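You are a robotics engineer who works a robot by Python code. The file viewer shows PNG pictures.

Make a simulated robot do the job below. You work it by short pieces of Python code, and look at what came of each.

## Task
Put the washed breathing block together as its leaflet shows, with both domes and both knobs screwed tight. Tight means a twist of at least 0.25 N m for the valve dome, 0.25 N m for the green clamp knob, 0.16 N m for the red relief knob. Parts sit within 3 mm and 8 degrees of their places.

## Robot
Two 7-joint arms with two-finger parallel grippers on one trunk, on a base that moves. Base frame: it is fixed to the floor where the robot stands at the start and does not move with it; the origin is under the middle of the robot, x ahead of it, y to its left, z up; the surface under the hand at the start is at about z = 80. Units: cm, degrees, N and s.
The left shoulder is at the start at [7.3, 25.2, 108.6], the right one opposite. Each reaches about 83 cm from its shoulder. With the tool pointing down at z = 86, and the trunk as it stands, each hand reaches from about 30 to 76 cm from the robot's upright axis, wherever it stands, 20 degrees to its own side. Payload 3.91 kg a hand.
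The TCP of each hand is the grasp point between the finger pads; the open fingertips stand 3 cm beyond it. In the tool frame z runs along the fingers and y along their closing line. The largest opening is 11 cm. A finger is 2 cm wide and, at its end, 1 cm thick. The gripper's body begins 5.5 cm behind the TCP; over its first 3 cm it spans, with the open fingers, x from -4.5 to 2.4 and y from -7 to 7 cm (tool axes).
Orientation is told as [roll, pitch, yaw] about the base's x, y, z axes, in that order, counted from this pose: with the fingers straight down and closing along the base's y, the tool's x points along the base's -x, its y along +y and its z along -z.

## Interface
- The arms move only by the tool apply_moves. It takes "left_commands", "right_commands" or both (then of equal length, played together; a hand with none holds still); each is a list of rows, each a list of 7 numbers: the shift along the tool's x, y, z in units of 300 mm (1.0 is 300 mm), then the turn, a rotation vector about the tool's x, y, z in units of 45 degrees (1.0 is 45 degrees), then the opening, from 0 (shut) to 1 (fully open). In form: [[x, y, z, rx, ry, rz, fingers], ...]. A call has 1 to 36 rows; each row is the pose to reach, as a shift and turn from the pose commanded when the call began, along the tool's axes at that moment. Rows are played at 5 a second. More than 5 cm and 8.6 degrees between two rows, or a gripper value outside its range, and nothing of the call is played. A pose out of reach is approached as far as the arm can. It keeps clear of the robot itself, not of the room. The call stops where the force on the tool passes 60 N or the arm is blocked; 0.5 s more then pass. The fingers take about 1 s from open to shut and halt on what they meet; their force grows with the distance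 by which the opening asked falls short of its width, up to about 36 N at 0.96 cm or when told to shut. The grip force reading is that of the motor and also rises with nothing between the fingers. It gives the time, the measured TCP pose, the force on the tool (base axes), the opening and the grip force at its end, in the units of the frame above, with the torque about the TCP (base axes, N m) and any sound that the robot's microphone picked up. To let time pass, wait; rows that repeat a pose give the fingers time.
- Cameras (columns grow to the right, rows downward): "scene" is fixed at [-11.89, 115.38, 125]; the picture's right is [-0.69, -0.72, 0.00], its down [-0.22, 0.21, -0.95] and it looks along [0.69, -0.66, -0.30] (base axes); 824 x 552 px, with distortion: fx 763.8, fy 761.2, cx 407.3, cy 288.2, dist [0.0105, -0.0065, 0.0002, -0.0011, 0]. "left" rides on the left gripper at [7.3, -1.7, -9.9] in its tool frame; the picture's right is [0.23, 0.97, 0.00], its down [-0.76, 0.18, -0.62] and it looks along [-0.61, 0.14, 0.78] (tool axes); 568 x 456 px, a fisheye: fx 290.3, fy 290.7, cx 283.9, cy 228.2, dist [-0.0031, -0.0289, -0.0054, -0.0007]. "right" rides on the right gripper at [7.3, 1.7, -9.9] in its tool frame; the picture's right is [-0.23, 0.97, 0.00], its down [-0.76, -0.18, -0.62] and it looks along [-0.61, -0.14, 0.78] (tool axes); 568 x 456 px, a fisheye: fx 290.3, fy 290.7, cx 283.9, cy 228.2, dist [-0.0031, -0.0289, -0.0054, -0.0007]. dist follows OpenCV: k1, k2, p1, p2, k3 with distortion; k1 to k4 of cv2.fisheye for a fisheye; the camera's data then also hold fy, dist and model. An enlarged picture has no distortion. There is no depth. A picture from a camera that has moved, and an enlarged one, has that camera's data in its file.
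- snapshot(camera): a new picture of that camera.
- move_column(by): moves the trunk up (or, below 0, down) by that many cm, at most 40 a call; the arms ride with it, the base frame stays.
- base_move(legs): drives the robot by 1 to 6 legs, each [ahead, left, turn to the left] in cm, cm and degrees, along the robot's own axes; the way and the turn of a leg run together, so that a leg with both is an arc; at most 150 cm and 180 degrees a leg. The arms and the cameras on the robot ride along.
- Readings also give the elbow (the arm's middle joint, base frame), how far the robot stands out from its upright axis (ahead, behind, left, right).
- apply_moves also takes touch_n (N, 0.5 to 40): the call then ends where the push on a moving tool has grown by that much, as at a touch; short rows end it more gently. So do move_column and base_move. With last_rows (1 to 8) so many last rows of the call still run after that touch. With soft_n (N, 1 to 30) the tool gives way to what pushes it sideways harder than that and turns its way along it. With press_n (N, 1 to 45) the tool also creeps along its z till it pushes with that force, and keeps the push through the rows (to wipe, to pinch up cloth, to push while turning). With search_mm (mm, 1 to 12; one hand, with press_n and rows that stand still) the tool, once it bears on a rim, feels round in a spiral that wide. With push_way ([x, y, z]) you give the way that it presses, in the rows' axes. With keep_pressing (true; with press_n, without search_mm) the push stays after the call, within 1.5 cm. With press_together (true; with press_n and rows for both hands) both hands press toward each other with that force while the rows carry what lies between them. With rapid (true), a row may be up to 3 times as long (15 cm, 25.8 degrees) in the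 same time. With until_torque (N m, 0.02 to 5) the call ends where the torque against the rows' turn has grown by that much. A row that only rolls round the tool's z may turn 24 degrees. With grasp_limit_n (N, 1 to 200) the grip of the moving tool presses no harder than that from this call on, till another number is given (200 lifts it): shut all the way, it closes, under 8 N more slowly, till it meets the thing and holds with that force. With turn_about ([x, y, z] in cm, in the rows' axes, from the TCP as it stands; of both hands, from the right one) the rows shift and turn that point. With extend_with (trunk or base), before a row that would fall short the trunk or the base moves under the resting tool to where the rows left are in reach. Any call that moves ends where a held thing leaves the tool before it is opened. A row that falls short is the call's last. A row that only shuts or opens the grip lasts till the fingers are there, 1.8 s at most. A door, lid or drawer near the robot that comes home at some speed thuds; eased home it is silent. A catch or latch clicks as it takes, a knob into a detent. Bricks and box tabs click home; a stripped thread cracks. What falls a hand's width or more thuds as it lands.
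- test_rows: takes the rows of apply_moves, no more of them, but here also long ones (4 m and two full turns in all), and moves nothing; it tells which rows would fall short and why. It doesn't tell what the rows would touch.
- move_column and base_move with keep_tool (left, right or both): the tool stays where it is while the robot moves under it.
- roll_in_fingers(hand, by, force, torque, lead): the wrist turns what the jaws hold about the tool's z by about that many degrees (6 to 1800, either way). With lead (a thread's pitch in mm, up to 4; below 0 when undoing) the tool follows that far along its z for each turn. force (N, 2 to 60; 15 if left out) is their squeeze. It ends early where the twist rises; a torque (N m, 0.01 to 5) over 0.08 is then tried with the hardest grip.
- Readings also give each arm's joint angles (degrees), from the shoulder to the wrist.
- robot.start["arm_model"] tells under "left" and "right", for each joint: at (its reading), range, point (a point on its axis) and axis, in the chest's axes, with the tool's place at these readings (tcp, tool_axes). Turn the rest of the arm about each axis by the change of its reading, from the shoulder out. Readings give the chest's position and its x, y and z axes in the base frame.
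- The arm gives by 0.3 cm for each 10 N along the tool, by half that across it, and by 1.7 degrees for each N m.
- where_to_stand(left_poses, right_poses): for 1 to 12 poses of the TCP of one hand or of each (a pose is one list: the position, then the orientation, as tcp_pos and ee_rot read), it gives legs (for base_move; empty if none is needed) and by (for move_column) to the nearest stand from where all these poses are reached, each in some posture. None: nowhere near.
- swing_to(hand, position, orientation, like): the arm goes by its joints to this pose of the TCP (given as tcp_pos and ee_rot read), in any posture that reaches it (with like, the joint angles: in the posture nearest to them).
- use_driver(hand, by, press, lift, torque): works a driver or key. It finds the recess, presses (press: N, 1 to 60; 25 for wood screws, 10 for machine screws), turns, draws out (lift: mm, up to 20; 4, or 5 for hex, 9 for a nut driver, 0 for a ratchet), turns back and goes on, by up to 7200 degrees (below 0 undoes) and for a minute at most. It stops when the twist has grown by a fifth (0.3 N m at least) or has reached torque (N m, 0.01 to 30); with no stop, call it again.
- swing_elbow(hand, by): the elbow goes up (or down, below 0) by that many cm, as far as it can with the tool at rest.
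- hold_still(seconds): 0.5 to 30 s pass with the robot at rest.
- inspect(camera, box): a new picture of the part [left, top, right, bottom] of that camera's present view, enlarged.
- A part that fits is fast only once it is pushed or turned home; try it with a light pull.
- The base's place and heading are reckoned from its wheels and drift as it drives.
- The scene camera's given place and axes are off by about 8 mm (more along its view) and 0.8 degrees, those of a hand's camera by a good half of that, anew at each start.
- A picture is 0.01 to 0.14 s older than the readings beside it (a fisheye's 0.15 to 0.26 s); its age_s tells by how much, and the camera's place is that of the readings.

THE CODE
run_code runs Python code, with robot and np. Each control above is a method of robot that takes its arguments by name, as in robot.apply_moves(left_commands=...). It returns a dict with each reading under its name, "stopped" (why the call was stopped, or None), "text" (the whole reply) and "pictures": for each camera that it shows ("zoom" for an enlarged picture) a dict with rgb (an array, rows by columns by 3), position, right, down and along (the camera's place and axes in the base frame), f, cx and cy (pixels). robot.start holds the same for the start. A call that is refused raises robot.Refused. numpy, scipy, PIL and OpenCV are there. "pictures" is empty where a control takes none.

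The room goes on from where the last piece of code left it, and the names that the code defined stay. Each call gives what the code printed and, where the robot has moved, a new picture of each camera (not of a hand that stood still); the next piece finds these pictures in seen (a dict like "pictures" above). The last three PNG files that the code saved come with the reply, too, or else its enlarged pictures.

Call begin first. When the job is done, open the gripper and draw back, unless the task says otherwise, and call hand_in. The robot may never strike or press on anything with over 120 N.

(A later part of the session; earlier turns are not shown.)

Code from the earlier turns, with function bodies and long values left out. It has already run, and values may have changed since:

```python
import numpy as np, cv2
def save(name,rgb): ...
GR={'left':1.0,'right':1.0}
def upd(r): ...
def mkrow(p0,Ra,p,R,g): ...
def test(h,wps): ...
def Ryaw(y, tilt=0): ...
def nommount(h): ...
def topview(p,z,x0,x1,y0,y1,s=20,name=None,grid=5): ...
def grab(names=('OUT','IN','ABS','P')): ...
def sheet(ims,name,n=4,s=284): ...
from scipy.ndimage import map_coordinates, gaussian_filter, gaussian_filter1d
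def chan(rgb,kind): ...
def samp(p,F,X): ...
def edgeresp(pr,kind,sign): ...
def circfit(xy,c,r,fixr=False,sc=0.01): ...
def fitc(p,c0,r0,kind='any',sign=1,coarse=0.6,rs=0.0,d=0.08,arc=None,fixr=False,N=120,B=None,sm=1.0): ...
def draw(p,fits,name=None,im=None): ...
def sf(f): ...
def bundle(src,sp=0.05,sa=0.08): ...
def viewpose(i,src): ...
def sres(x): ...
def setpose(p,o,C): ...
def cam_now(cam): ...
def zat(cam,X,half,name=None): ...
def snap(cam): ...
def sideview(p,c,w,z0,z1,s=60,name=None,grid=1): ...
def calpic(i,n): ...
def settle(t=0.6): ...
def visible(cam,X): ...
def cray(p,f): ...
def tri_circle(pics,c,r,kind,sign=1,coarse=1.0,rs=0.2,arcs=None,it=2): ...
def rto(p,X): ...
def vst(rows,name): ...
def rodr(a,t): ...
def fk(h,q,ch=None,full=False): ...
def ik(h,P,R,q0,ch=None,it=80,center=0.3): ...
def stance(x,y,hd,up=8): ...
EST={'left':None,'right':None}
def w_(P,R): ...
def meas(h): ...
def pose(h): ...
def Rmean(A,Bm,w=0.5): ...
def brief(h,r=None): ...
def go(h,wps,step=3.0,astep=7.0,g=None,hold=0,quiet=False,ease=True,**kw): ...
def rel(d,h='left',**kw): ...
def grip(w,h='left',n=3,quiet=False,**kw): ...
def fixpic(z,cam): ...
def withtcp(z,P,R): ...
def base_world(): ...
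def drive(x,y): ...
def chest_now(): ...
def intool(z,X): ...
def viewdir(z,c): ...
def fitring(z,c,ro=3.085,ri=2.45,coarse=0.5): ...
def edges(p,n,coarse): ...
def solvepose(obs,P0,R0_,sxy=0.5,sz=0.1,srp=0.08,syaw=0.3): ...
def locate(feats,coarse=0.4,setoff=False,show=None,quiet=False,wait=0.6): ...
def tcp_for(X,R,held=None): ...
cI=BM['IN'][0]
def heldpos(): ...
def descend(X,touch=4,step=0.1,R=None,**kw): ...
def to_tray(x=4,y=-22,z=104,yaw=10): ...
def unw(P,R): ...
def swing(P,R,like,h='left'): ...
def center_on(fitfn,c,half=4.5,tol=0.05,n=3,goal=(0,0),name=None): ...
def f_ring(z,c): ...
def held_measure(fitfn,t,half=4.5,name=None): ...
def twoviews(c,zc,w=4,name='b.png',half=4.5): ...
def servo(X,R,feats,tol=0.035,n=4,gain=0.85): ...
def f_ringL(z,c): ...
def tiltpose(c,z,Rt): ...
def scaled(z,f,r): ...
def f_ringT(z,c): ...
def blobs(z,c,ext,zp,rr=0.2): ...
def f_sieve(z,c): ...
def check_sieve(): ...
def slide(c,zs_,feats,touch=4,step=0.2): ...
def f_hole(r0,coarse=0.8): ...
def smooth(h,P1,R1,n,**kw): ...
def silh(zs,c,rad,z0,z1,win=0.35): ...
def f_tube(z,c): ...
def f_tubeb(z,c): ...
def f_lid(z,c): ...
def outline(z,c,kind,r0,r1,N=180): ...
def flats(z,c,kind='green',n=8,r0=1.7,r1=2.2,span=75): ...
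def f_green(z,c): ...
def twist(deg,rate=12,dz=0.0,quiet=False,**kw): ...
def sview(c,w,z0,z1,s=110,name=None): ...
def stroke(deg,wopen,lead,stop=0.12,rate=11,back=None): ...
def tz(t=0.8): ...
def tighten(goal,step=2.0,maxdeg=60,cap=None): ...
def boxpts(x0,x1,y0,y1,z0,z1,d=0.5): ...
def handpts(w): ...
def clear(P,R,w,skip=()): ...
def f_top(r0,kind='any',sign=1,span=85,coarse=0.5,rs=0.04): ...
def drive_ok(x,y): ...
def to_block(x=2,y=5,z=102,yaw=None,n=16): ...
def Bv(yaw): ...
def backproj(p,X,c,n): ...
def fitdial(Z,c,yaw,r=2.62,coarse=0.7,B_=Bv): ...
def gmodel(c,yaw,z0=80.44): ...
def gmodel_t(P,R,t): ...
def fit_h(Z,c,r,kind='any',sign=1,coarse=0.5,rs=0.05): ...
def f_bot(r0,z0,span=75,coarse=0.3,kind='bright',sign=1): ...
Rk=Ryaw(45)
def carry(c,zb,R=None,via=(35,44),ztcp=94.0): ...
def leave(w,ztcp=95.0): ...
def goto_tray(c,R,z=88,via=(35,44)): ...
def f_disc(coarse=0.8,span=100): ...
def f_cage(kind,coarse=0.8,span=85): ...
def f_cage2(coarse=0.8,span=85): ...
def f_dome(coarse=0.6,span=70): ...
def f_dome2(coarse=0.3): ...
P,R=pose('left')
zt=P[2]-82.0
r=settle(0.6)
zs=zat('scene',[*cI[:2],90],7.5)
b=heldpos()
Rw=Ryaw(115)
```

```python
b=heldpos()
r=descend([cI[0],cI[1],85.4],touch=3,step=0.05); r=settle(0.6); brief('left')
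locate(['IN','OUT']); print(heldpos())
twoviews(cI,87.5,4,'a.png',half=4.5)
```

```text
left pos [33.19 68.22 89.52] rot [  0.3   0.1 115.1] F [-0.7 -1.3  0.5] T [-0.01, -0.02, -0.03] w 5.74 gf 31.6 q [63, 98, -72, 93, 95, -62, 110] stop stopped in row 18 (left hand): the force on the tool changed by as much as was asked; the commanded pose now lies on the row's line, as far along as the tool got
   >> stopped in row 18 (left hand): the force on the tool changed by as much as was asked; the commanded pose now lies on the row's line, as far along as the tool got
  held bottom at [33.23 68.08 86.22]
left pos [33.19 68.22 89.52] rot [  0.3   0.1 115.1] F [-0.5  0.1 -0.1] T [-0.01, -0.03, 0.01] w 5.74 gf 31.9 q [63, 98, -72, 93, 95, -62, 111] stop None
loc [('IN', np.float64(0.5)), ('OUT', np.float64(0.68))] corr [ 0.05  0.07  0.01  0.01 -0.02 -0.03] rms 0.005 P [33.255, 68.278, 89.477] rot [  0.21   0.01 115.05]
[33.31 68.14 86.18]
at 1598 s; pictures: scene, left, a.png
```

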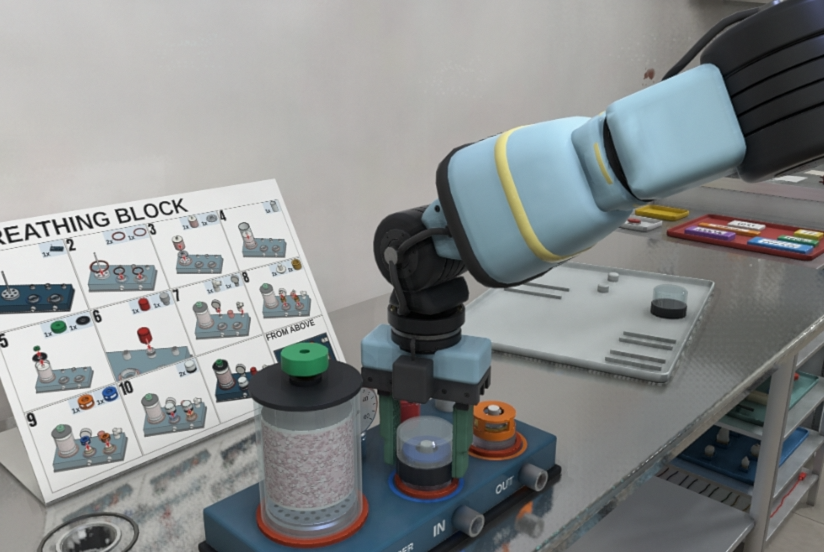

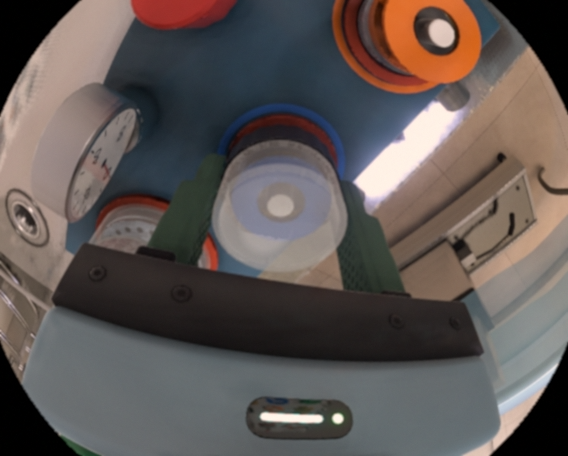

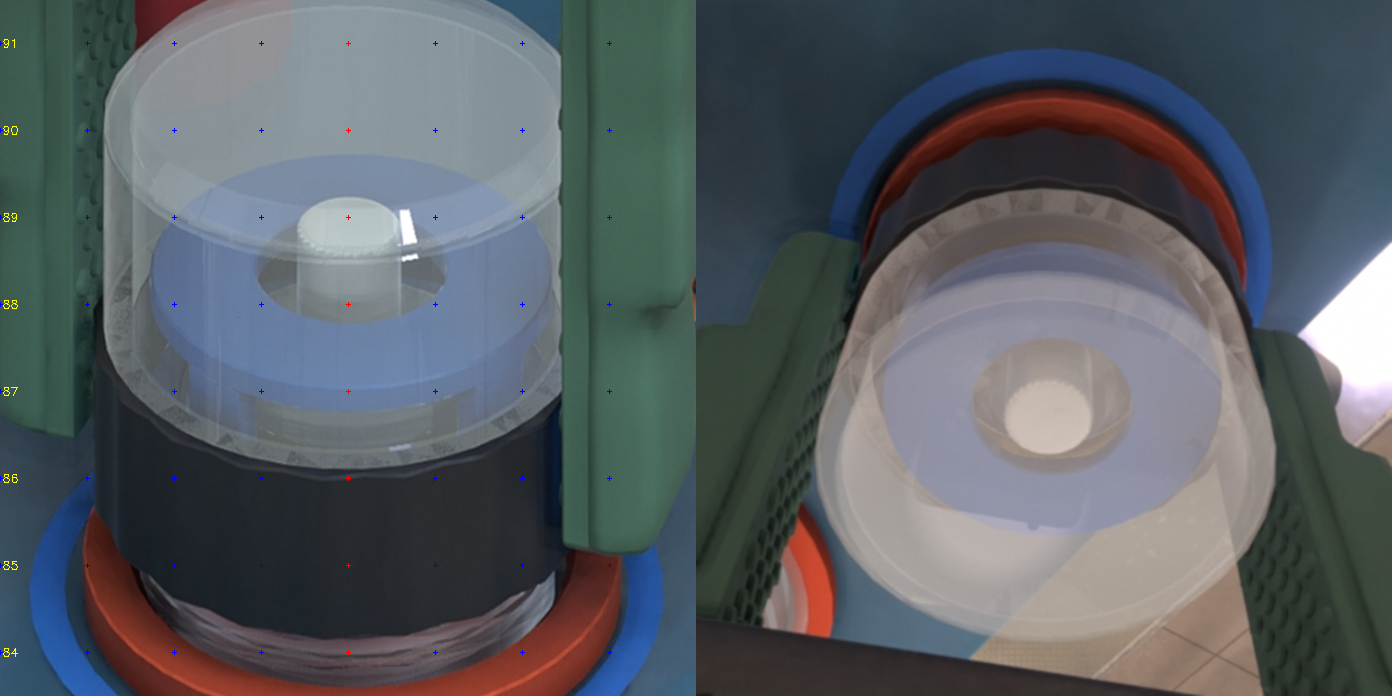

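```python
z0=meas('left')[0].copy()
r=twist(85,rate=7,press_n=3,until_torque=0.15,turn_about=[0.145,0,0]); print(r['text'][-400:])
r=settle(0.6); brief('left'); print(meas('left')[0]-z0)
locate(['IN','OUT']); print(heldpos())
tt=held_measure(f_dome2(),[0,0,zt],half=4.5)
twoviews(cI,87.5,4,'a.png',half=4.5)
```

```text
left pos [33.39 68.15 89.33] rot [ 0.1 -0.2 30. ] F [ 0.6 -0.1  2.2] T [0.02, 0.01, 0.01] w 5.74 gf 31.5 q [60, 97, -70, 93, 95, -62, 26] stop None
gles: [141.2, 76.4, -91.0, 110.3, 109.8, -116.2, 78.3]
right_elbow: [15.38, -52.64, 126.88]
left joints allow a turn about the tool's z of: [190.0, -140.0]
trunk travel left (down, up): [-46.5, 5.0]
robot x, y, heading: [1.8, 4.17, 0.4]
stands out: [41.5, 28.0, 69.8, 63.5]
chest position: [4.06, 4.09, 121.51]
chest axes: [[0.9502, 0.0026, -0.3117], [-0.0027, 1.0, 0.0002], [0.3117, 0.0007, 0.9502]]
left pos [33.39 68.15 89.33] rot [ 0.1 -0.2 30. ] F [-0.8 -0.5  3.4] T [0.01, 0.01, 0.05] w 5.74 gf 31.7 q [60, 97, -70, 93, 95, -62, 26] stop None
[ 0.2  -0.07 -0.19]
loc [('IN', np.float64(0.5)), ('OUT', np.float64(0.68))] corr [ 0.04  0.02  0.08 -0.03 -0.01  0.06] rms 0.005 P [33.448, 68.226, 89.43] rot [ 0.06 -0.13 30.08]
[33.33 68.16 86.13]
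   collar foot [0.253, -0.196, 3.334]
  held [0.069, 0.004, 1.775] [(2.828, 1.0), (2.93, 0.31)]
at 1603 s; pictures: scene, left, a.png
```

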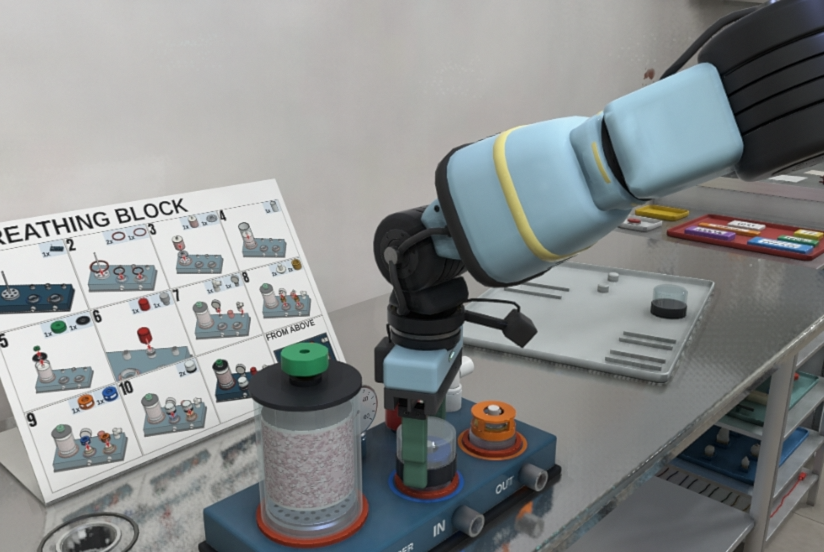

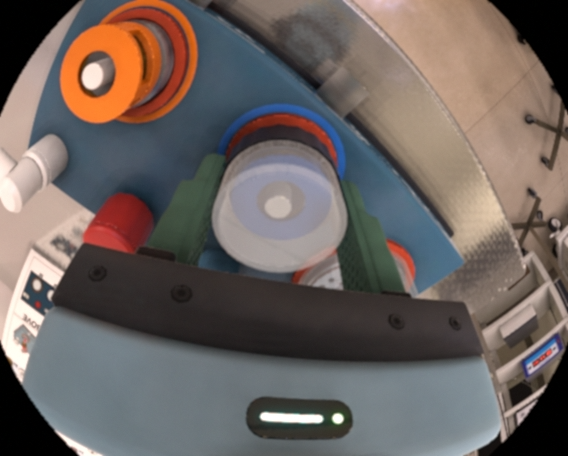

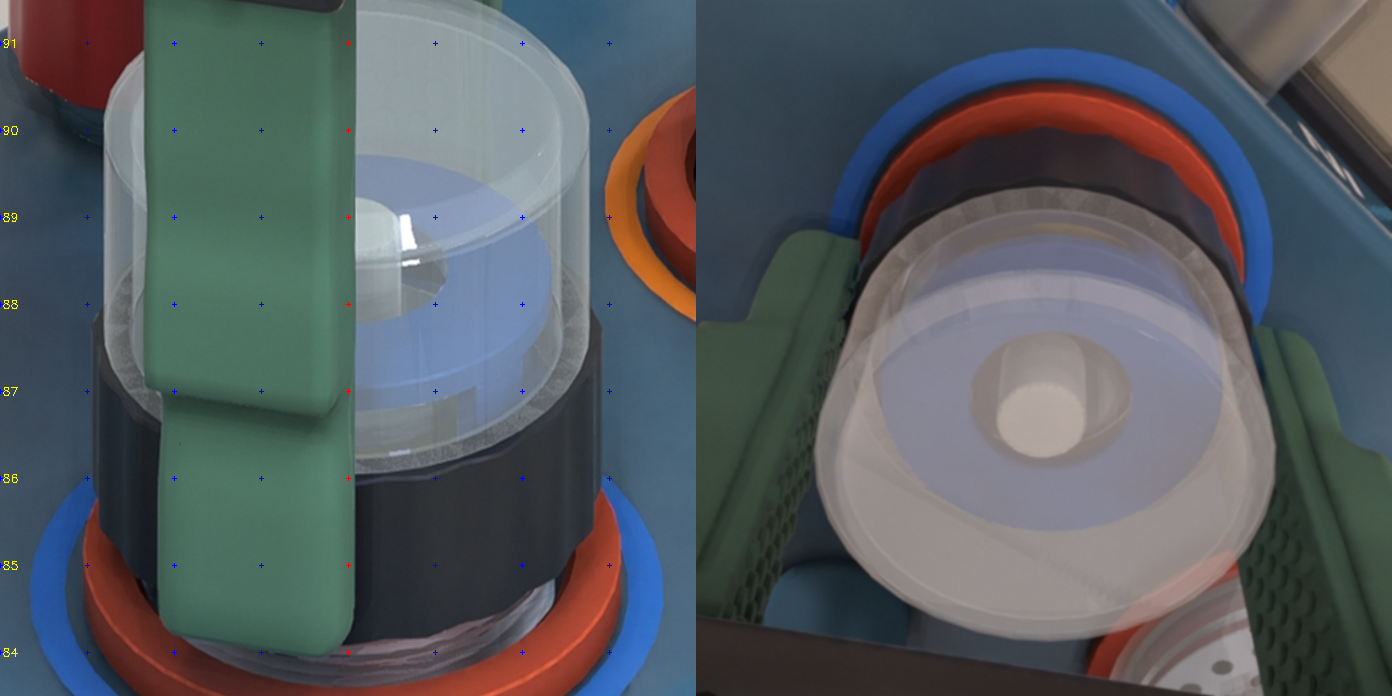

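```python
def domez(c,z0):
    """height of the collar's top edge, from the side camera (front of the clear wall's foot)"""
    zs=zat('scene',[c[0],c[1],87],6); d=np.array(c[:2])-zs['position'][:2]; a0=np.arctan2(-d[1],-d[0])
    F=gaussian_filter(zs['rgb'].astype(np.float32),(0.7,0.7,0)); an=a0+np.radians(np.linspace(8,40,30))
    zz=np.linspace(z0-0.35,z0+0.35,141); Z,A=np.meshgrid(zz,an,indexing='ij')
    pr=np.nanmean(samp(zs,F,np.stack([c[0]+2.79*np.cos(A),c[1]+2.79*np.sin(A),Z],-1)),(1,2)); g=gaussian_filter1d(np.gradient(pr),2)
    return round(float(zz[g.argmax()]),3)
print('collar top',domez(cI,87.65))
grip(6.9,n=3,quiet=True); locate(['IN','OUT'],quiet=True)
HELD=np.array([0,0,3.3]); P,R=pose('left'); R30=Ryaw(30)
go('left',([cI[0],cI[1],P[2]+0.1],R30),step=0.1,hold=2,quiet=True)
servo([cI[0],cI[1],86.2],R30,['IN','OUT'],tol=0.04,gain=0.7,n=3)
zc=domez(cI,87.65); print('collar top',zc)
for k in range(3):
    r=stroke(85,6.9,0.25,stop=0.12,rate=8); zc=domez(cI,zc-0.05); print('collar top',zc)
    if r['stopped']: break
twoviews(cI,87.5,4,'a.png',half=4.5)
```

```text
collar top 87.775
  servo err [-0.066, -0.023, 0.074] ang [-0.11  0.1  -0.08]
  servo err [-0.067, -0.024, 0.076] ang [-0.11  0.1  -0.08]
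  servo err [0.075, -0.02, 0.074] ang [-0.13  0.12 -0.1 ]
collar top 87.775
 gripped F [2.1, 1.5, 0.3] T [0.0, 0.03, -0.01] w 5.78
left pos [33.32 68.15 89.18] rot [ 0.   0.2 30.1] F [ 6.1  2.1 -0.4] T [0.02, 0.08, 0.02] w 5.78 gf 35.6 q [60, 98, -70, 93, 95, -62, 26] stop None
collar top 87.71
 gripped F [2.4, 2.3, -0.7] T [0.0, 0.03, -0.01] w 5.8
left pos [33.32 68.12 89.19] rot [ 0.1  0.1 30.1] F [4.3 0.5 0.9] T [0.0, 0.06, 0.05] w 5.8 gf 36.2 q [62, 98, -71, 93, 95, -62, 26] stop None
collar top 87.655
 gripped F [2.0, 1.6, -0.1] T [-0.02, 0.04, -0.04] w 5.73
left pos [33.23 68.02 89.16] rot [ 0.1  0.  30.1] F [2.8 4.1 0.4] T [0.01, 0.06, 0.07] w 5.73 gf 35.5 q [56, 98, -67, 94, 95, -61, 26] stop None
collar top 87.595
at 1630 s; pictures: scene, a.png
```

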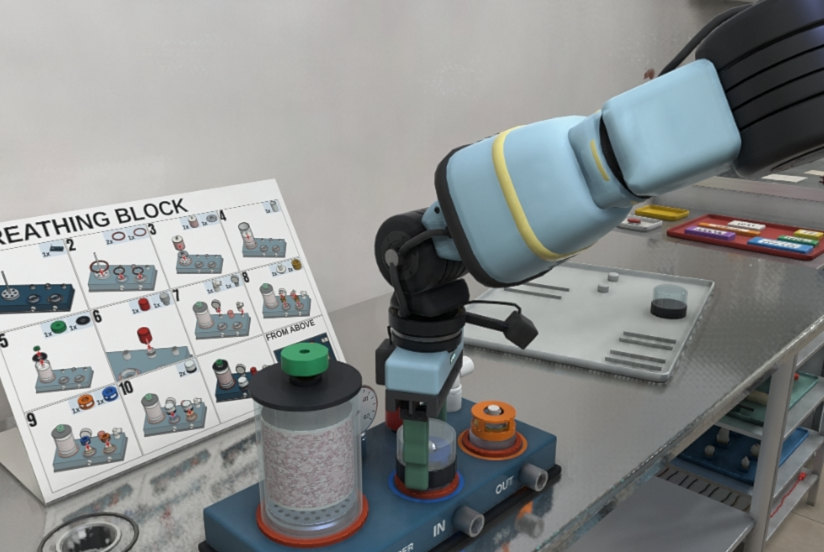

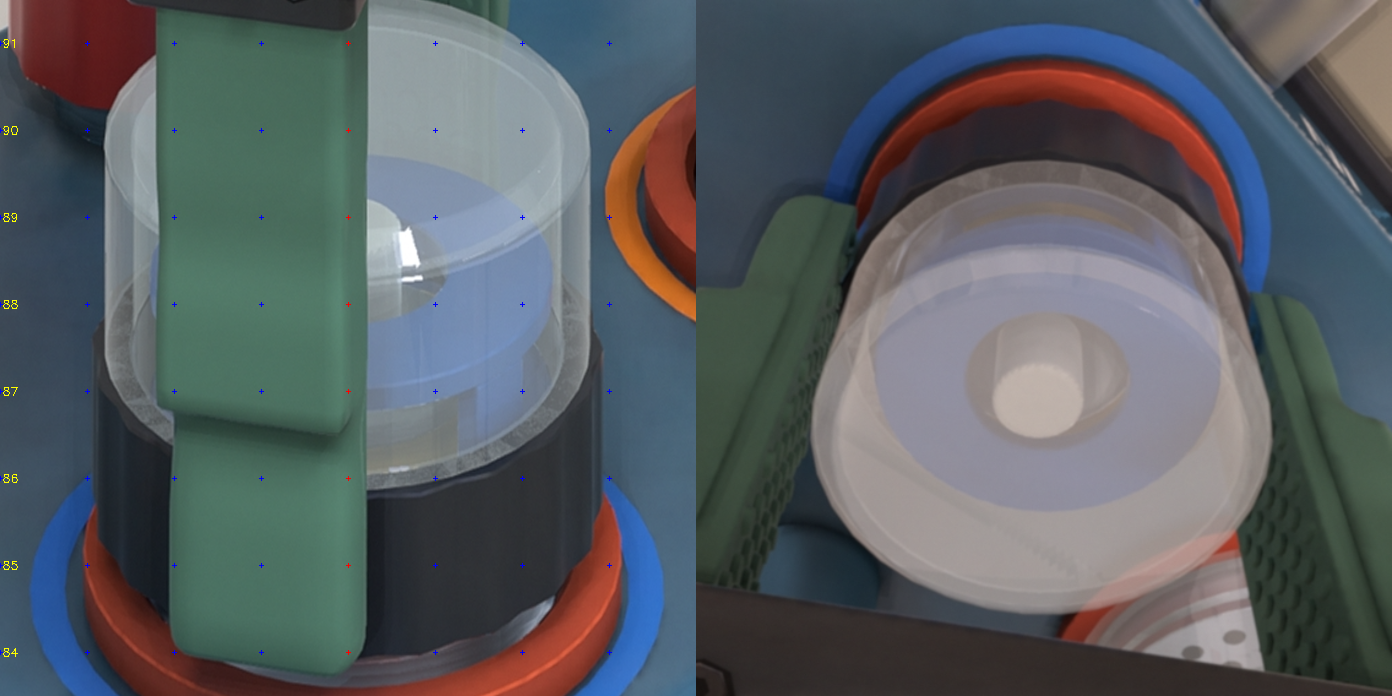

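```python
def nudge(d):
    R=meas('left')[1]; v=R.T@np.array(d,float)/30
    r=upd(robot.apply_moves(left_commands=[[*v,0,0,0,GR['left']]]*3)); EST['left']=None; return r
nudge([0.06,0.04,0]); r=settle(0.6); print(r['left_wrist_force'])
for k in range(8):
    r=stroke(85,6.9,0.25,stop=0.12,rate=8); zc=domez(cI,zc-0.05); print('collar top',zc)
    if r['stopped']: break
twoviews(cI,87.0,4,'a.png',half=4.5)
```

```text
[1.7, 1.3, 0.4]
 gripped F [0.4, 0.0, 0.1] T [0.0, -0.02, -0.04] w 5.74
left pos [33.34 68.13 89.13] rot [ 0.   0.2 29.9] F [3.2 0.4 0.9] T [-0.02, 0.03, 0.06] w 5.74 gf 35.4 q [58, 98, -69, 93, 95, -61, 26] stop None
collar top 87.535
 gripped F [2.3, 1.7, 0.2] T [-0.04, 0.03, -0.02] w 5.74
left pos [33.38 68.19 89.17] rot [ 0.   0.  29.9] F [ 3.2  0.2 -0.3] T [-0.01, 0.05, 0.03] w 5.74 gf 35.3 q [57, 98, -67, 93, 95, -61, 26] stop None
collar top 87.475
 gripped F [2.5, 2.3, -1.2] T [0.01, 0.03, 0.02] w 5.81
left pos [33.33 68.25 89.07] rot [ 0.1  0.  29.8] F [ 2.3 -0.4  0.4] T [0.2, -0.14, 0.04] w 5.81 gf 36.0 q [56, 98, -66, 94, 96, -61, 25] stop None
collar top 87.42
 gripped F [0.4, 0.1, -0.5] T [0.01, 0.0, 0.02] w 5.71
left pos [33.36 68.16 88.92] rot [ 0.2  0.  29.7] F [ 3.3 -0.3 -0.3] T [0.06, 0.04, 0.01] w 5.71 gf 36.4 q [55, 99, -65, 94, 96, -60, 26] stop None
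collar top 87.355
 gripped F [2.1, 2.1, 0.2] T [-0.03, 0.01, -0.03] w 5.72
left pos [33.42 68.14 88.9 ] rot [ 0.2  0.  30.1] F [1.5 1.  0.6] T [0.07, -0.28, 0.01] w 5.72 gf 35.8 q [54, 99, -64, 94, 96, -61, 26] stop None
collar top 87.3
 gripped F [-0.3, 0.0, 1.0] T [-0.31, 0.14, -0.03] w 5.71
left pos [33.38 68.1  88.93] rot [ 0.3  0.  29.6] F [ 1.4 -3.2  0.3] T [0.39, -0.2, 0.02] w 5.71 gf 36.1 q [54, 99, -65, 94, 96, -60, 25] stop None
collar top 87.24
 gripped F [2.3, 3.0, 1.6] T [-0.26, 0.57, -0.06] w 5.76
left pos [33.25 68.08 88.79] rot [-0.1  0.1 29.9] F [-1.2 -1.4 -0.2] T [0.28, -0.05, 0.02] w 5.76 gf 36.6 q [53, 99, -63, 94, 97, -60, 25] stop None
collar top 87.18
 gripped F [2.3, 1.3, 0.2] T [-0.2, 0.62, 0.03] w 5.76
left pos [33.33 68.11 88.74] rot [ 0.   0.3 29.9] F [ 1.8 -2.6 -2.9] T [0.23, 0.12, 0.05] w 5.76 gf 35.8 q [54, 98, -65, 93, 96, -60, 26] stop None
collar top 87.125
at 1687 s; pictures: scene, left, a.png
```

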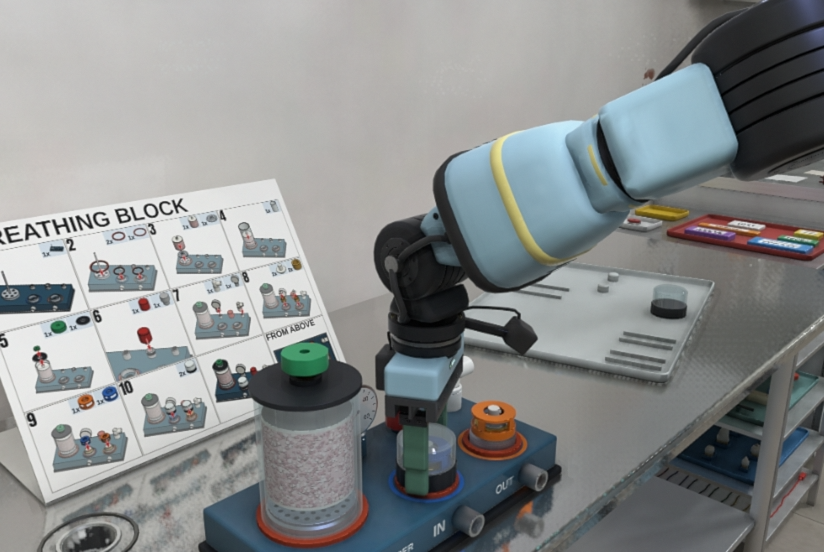

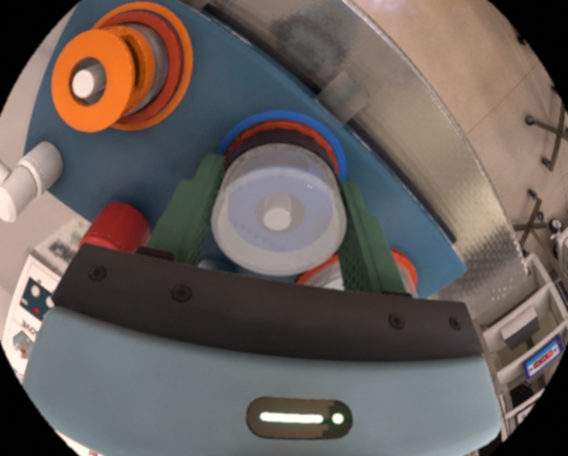

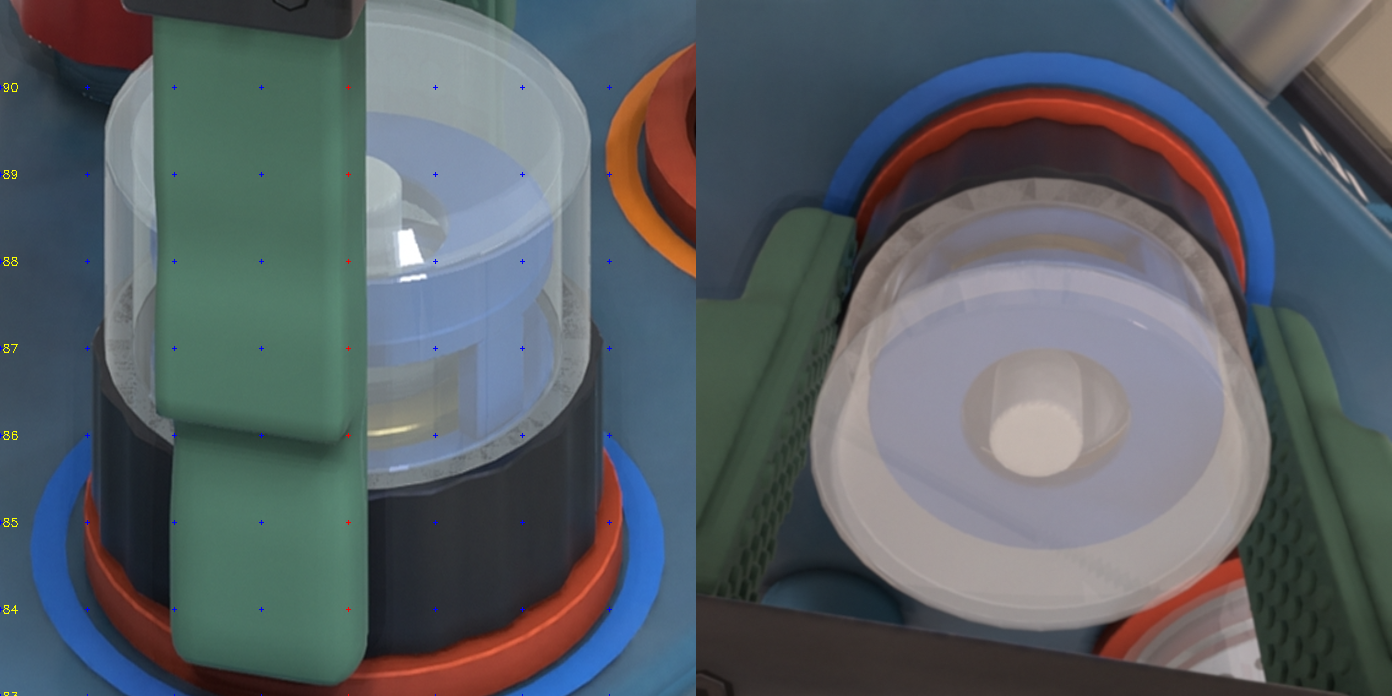

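```python
def rd(t=0.8):
    r=settle(t); print('  yaw %.1f'%r['left_ee_rot'][2],'F',r['left_wrist_force'],'T',r['left_ft_torque'],'pos',np.round(meas('left')[0],2).tolist(),r['left_ee_rot'][:2]); return r
rd()
grip(6.9,n=3,quiet=True); rd()
for k in range(5):
    r=twist(-17,rate=6,quiet=True,touch_n=3); rd(0.6)
    if r['stopped']: print(r['stopped']); break
save('a.png',robot.inspect(camera='scene',box=[320,330,500,510])['pictures']['zoom']['rgb'])
save('b.png',zat('left',[41,70,91],6)['rgb'])
```

```text
yaw 30.5 F [1.3, -2.2, -2.5] T [0.11, -0.07, 0.03] pos [33.33, 68.11, 88.74] [0.0, 0.3]
  yaw 30.5 F [0.1, 0.0, 0.6] T [0.01, -0.01, -0.03] pos [33.33, 68.09, 88.89] [0.0, 0.3]
  yaw 47.2 F [0.0, -0.2, 0.5] T [-0.04, -0.02, 0.01] pos [33.24, 68.07, 88.74] [0.1, 0.4]
  yaw 64.1 F [0.4, 0.2, 0.2] T [-0.01, -0.02, 0.01] pos [33.27, 68.18, 88.81] [0.0, 0.4]
  yaw 81.6 F [-0.9, 0.4, 0.0] T [0.01, 0.01, 0.02] pos [33.13, 68.11, 88.71] [0.2, 0.0]
  yaw 98.6 F [0.2, -0.1, -0.2] T [0.01, 0.01, -0.02] pos [33.27, 67.99, 88.8] [0.2, -0.1]
  yaw 115.5 F [0.1, 0.0, -0.4] T [-0.04, -0.02, 0.04] pos [33.24, 67.99, 88.8] [0.2, -0.1]
at 1699 s; pictures: scene, left, a.png, b.png
```

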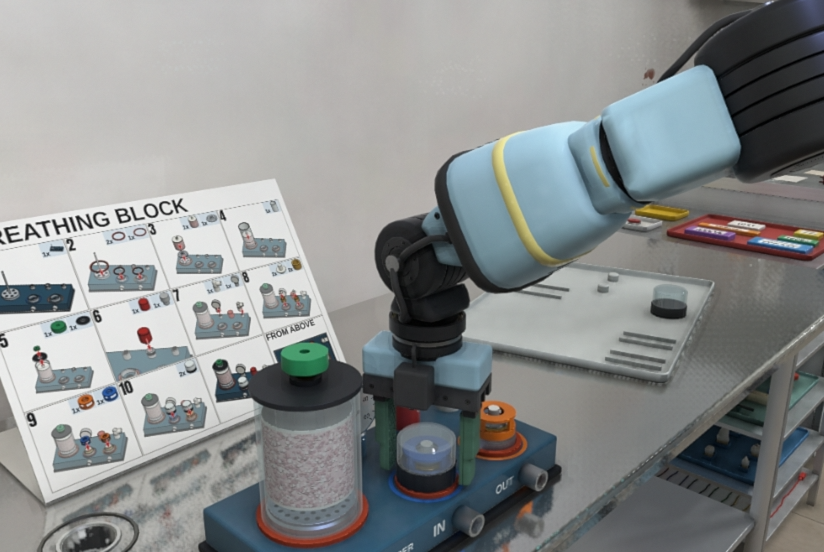

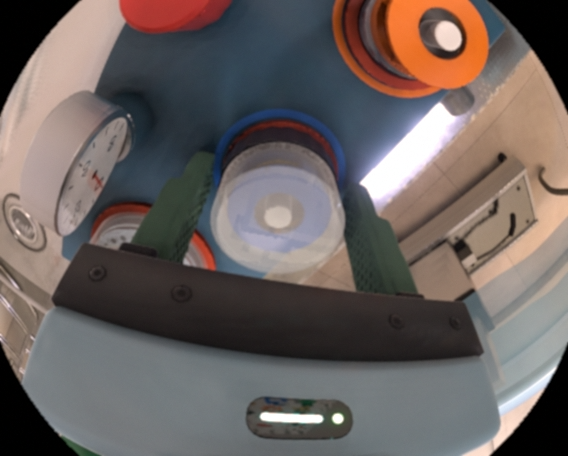

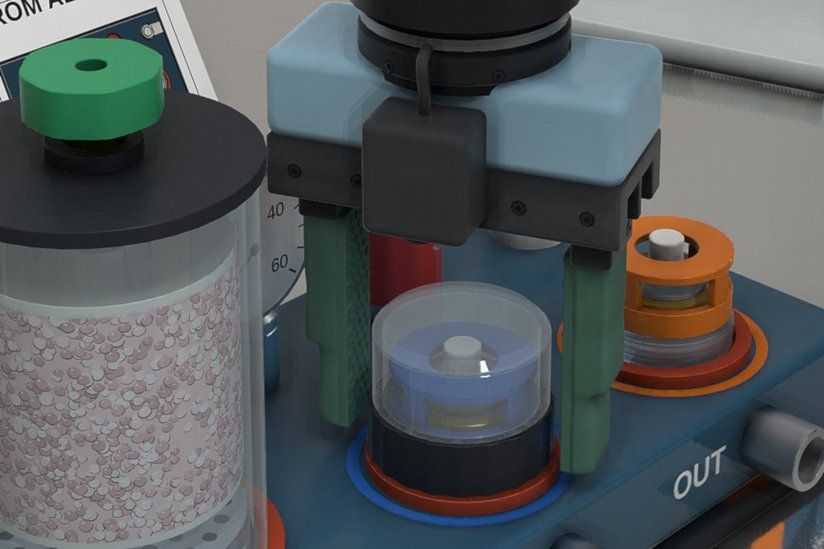

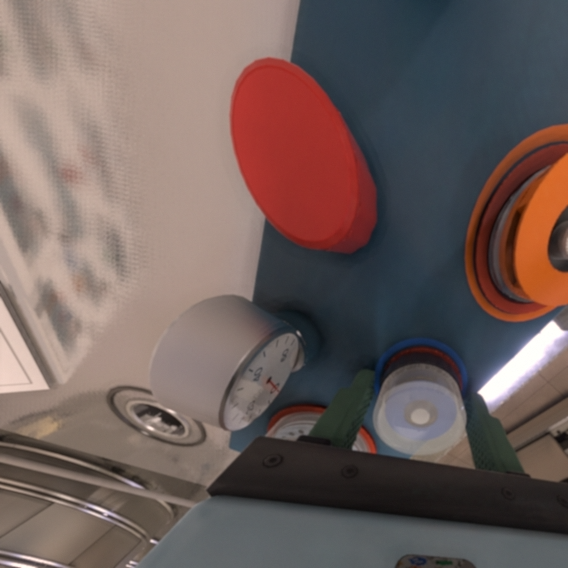

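```python
nudge([0.04,0.06,0])
grip(0,n=4,quiet=True); rd(0.6)
r=twist(85,rate=7,dz=0.25*85/360,until_torque=0.12); zc=domez(cI,zc-0.05); print('collar top',zc)
k=0
while not r['stopped'] and k<4:
    r=stroke(85,6.9,0.25,stop=0.12,rate=6); zc=domez(cI,zc-0.05); print('collar top',zc); k+=1
rd()
twoviews(cI,87.0,4,'a.png',half=4.5)
```

```text
yaw 115.5 F [0.2, -1.3, 0.3] T [0.43, -0.51, 0.02] pos [33.26, 68.13, 88.69] [0.3, -0.1]
left pos [33.31 68.13 88.65] rot [ 0.2  0.3 66.4] F [0.  0.3 0.3] T [-0.15, -0.07, -0.12] w 5.75 gf 35.7 q [56, 98, -66, 93, 96, -61, 62] stop stopped in row 9 (left hand): the torque grew by the amount asked; the commanded pose is now the measured one
   >> stopped in row 9 (left hand): the torque grew by the amount asked; the commanded pose is now the measured one
collar top 86.725
  yaw 67.2 F [-0.2, 0.6, 0.0] T [-0.11, -0.4, -0.05] pos [33.31, 68.13, 88.65] [0.2, 0.3]
at 1704 s; pictures: scene, left, a.png
```

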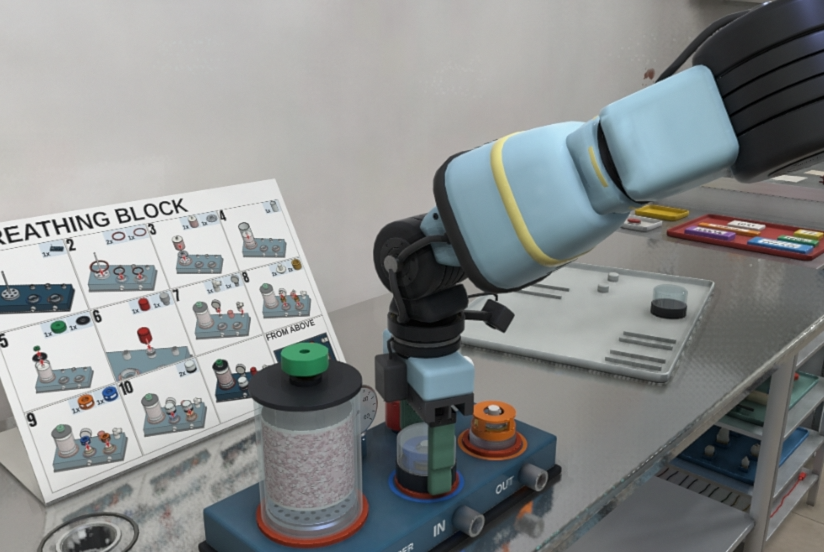

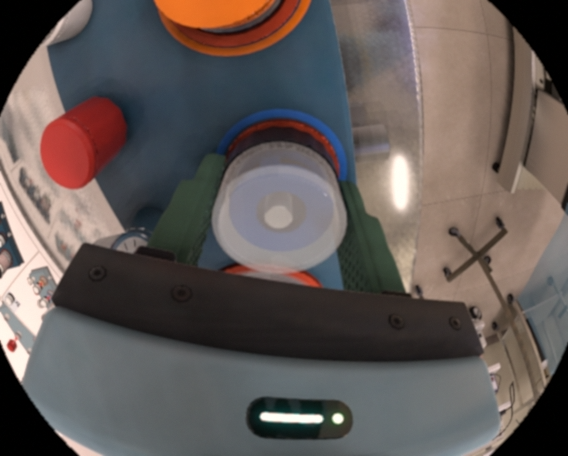

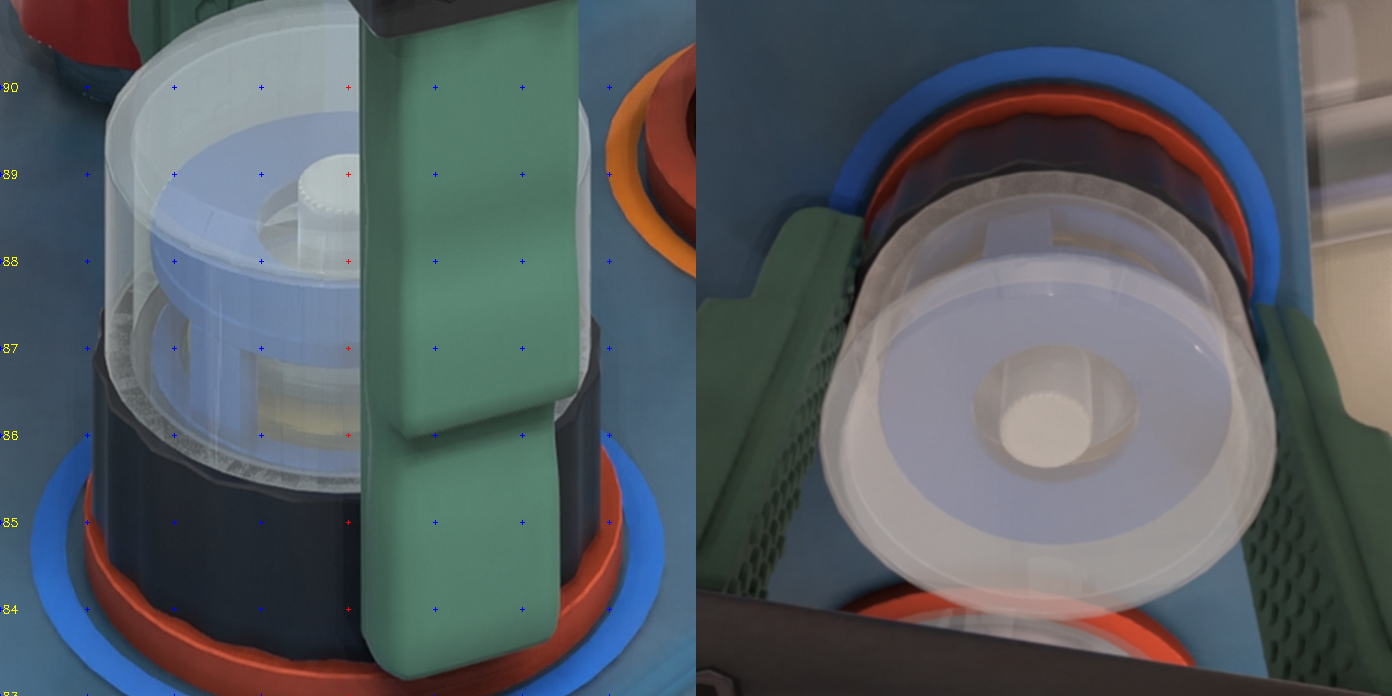

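```python
log=tighten(0.35,step=2.5,maxdeg=33)
```

```text
[(2.5, 64.9, 0.05), (5.0, 62.5, 0.22), (7.5, 59.9, 0.12), (10.0, 57.5, 0.04), (12.5, 55.0, 0.12), (15.0, 52.6, 0.3), (17.5, 50.3, 0.37), ('avg', 0.137), (20.0, 47.8, 0.39), ('avg', 0.16), (22.5, 45.6, 0.42), ('avg', 0.25), (25.0, 42.8, 0.32), (27.5, 40.5, 0.47), ('avg', 0.4)]
left pos [33.33 68.13 88.69] rot [-0.1  0.3 39.5] F [ 2.9 -2.   0.1] T [0.29, 0.18, 0.36] w 5.73 gf 35.4 q [55, 98, -66, 93, 96, -61, 35] stop None
at 1722 s; pictures: scene, left
```

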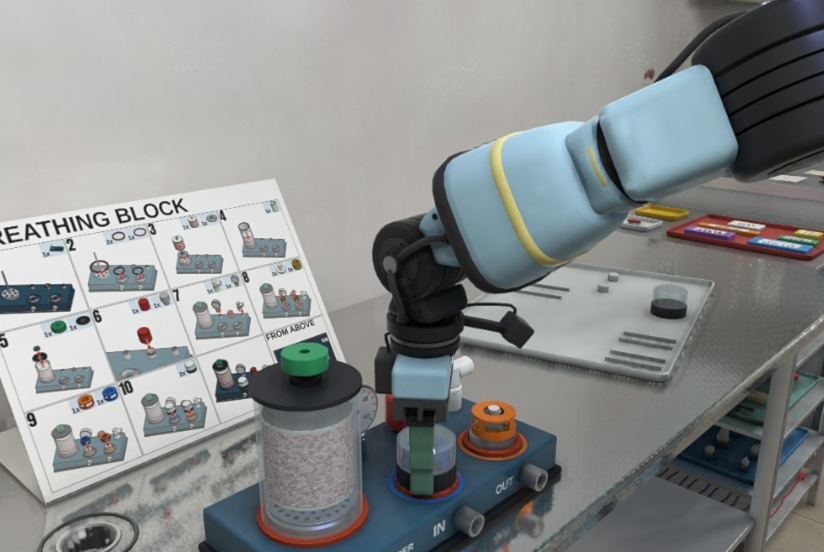

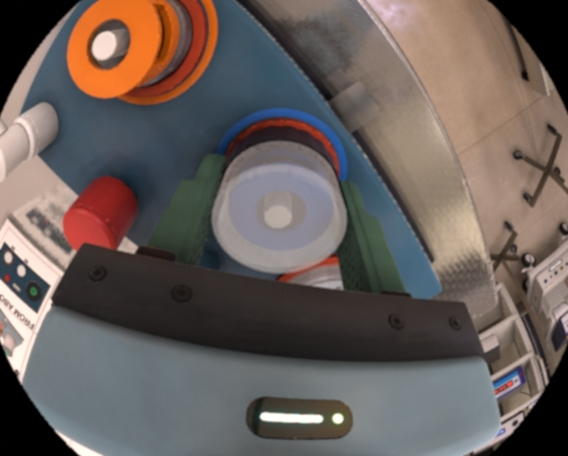

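```python
for k in range(3): rd(0.6)
grip(6.9,n=3,quiet=True); rd(0.5); print('collar top',end=' ')
twist(-60,rate=12,quiet=True); settle(0.5); locate(['IN','OUT']); 
zs=zat('scene',[cI[0],cI[1],87],6); sideview(zs,cI,4,83,91,s=90,name='a.png')
nudge([cI[0]-pose('left')[0][0],cI[1]-pose('left')[0][1],0.15])
grip(0,n=5,grasp_limit_n=22,quiet=True)
for k in range(3): rd(0.6)
brief('left')
```

```text
yaw 40.1 F [2.7, -1.7, 0.3] T [0.42, 0.2, 0.28] pos [33.33, 68.13, 88.69] [-0.1, 0.3]
  yaw 39.9 F [2.9, -3.3, 0.1] T [0.45, 0.12, 0.24] pos [33.33, 68.13, 88.69] [0.0, 0.2]
  yaw 40.0 F [2.7, -2.3, 0.1] T [0.31, 0.2, 0.15] pos [33.33, 68.13, 88.69] [-0.2, 0.3]
  yaw 40.1 F [0.2, -0.1, 0.5] T [-0.01, 0.02, -0.02] pos [33.25, 68.2, 88.63] [-0.1, 0.3]
collar top loc [('IN', np.float64(0.59))] corr [ 0.13  0.05  0.04 -0.   -0.    0.  ] rms 0.003 P [33.391, 68.231, 88.76] rot [ 0.27  0.04 99.18]
  yaw 99.7 F [2.7, 2.3, 0.1] T [0.05, 0.37, 0.08] pos [33.22, 68.06, 88.83] [0.0, 0.0]
  yaw 99.7 F [2.8, 2.9, 0.3] T [0.09, 0.4, 0.06] pos [33.22, 68.06, 88.83] [0.0, 0.0]
  yaw 99.7 F [2.4, 2.6, 0.8] T [0.05, 0.41, 0.04] pos [33.22, 68.06, 88.82] [-0.1, 0.0]
left pos [33.22 68.06 88.82] rot [-0.1  0.  99.1] F [2.4 2.6 0.8] T [0.05, 0.41, 0.04] w 5.78 gf 19.0 q [53, 98, -64, 94, 96, -60, 95] stop None
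at 1732 s; pictures: scene, left, a.png
```

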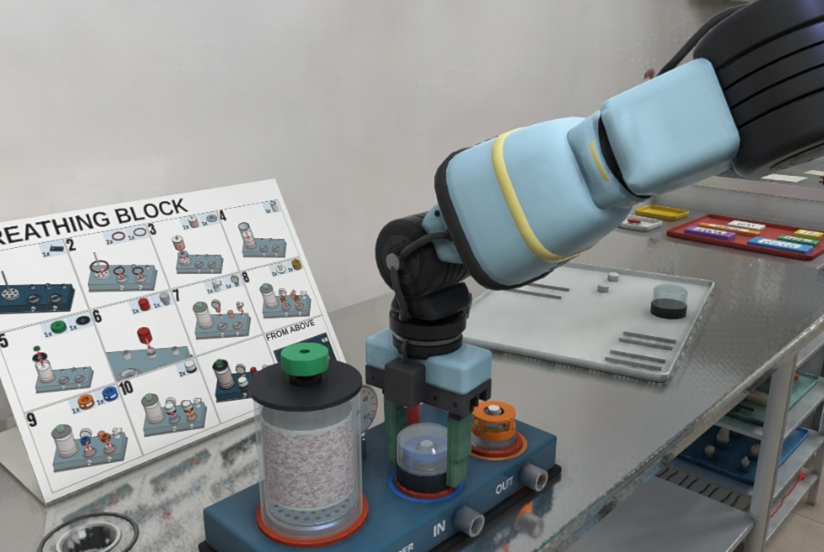

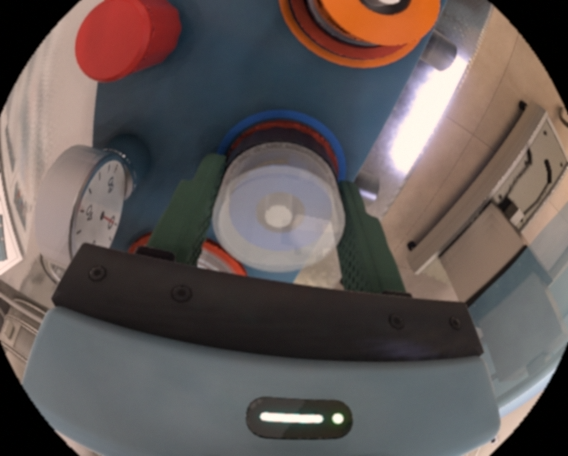

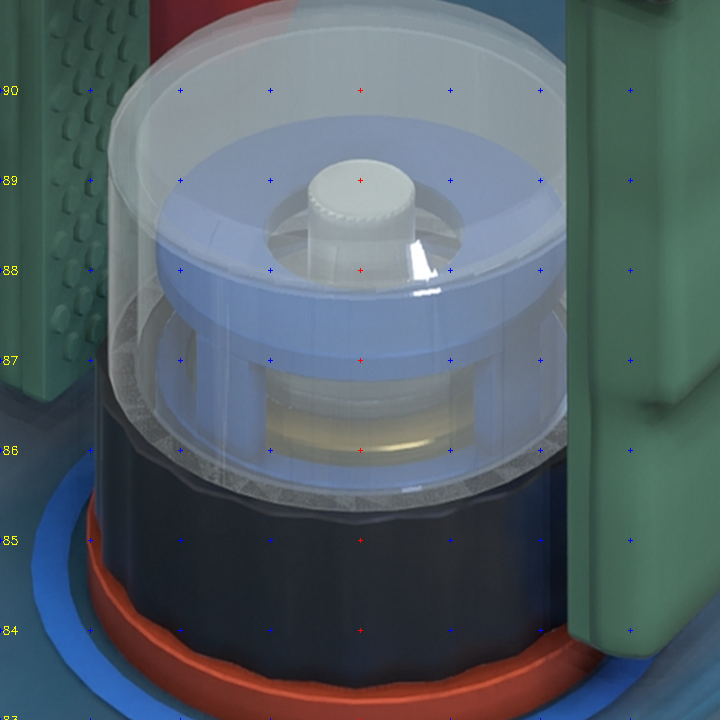

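```python
grip(6.9,n=3,quiet=True); settle(0.5); locate(['IN','OUT'],quiet=True)
R100=Ryaw(105)
go('left',([cI[0],cI[1],90.3],R100),step=0.3,hold=2,quiet=True)
HELD=np.array([0,0,3.3]); servo([cI[0],cI[1],87.0],R100,['IN','OUT'],tol=0.04,gain=0.7,n=3)
grip(0,n=5,grasp_limit_n=30,quiet=True)
for k in range(3): rd(0.6)
brief('left')
```

```text
servo err [0.162, 0.015, 0.043] ang [ 0.19 -0.11  0.15]
  servo err [-0.01, -0.03, 0.043] ang [ 0.19 -0.14  0.17]
  yaw 105.8 F [-1.3, -1.0, -0.3] T [0.42, -0.72, 0.08] pos [33.31, 68.2, 90.2] [0.2, 0.2]
  yaw 105.8 F [-1.8, -0.4, 0.9] T [0.32, -0.85, -0.02] pos [33.31, 68.2, 90.2] [0.2, 0.2]
  yaw 105.8 F [-1.3, -0.1, -0.1] T [0.28, -0.86, -0.01] pos [33.31, 68.2, 90.2] [0.2, 0.2]
left pos [33.31 68.2  90.2 ] rot [  0.2   0.2 105.2] F [-1.3 -0.1 -0.1] T [0.28, -0.86, -0.01] w 5.43 gf 27.0 q [53, 100, -63, 94, 97, -62, 100] stop None
at 1743 s; pictures: scene, left, 2238_zoom.png, 2241_zoom.png, 2242_zoom.png
```

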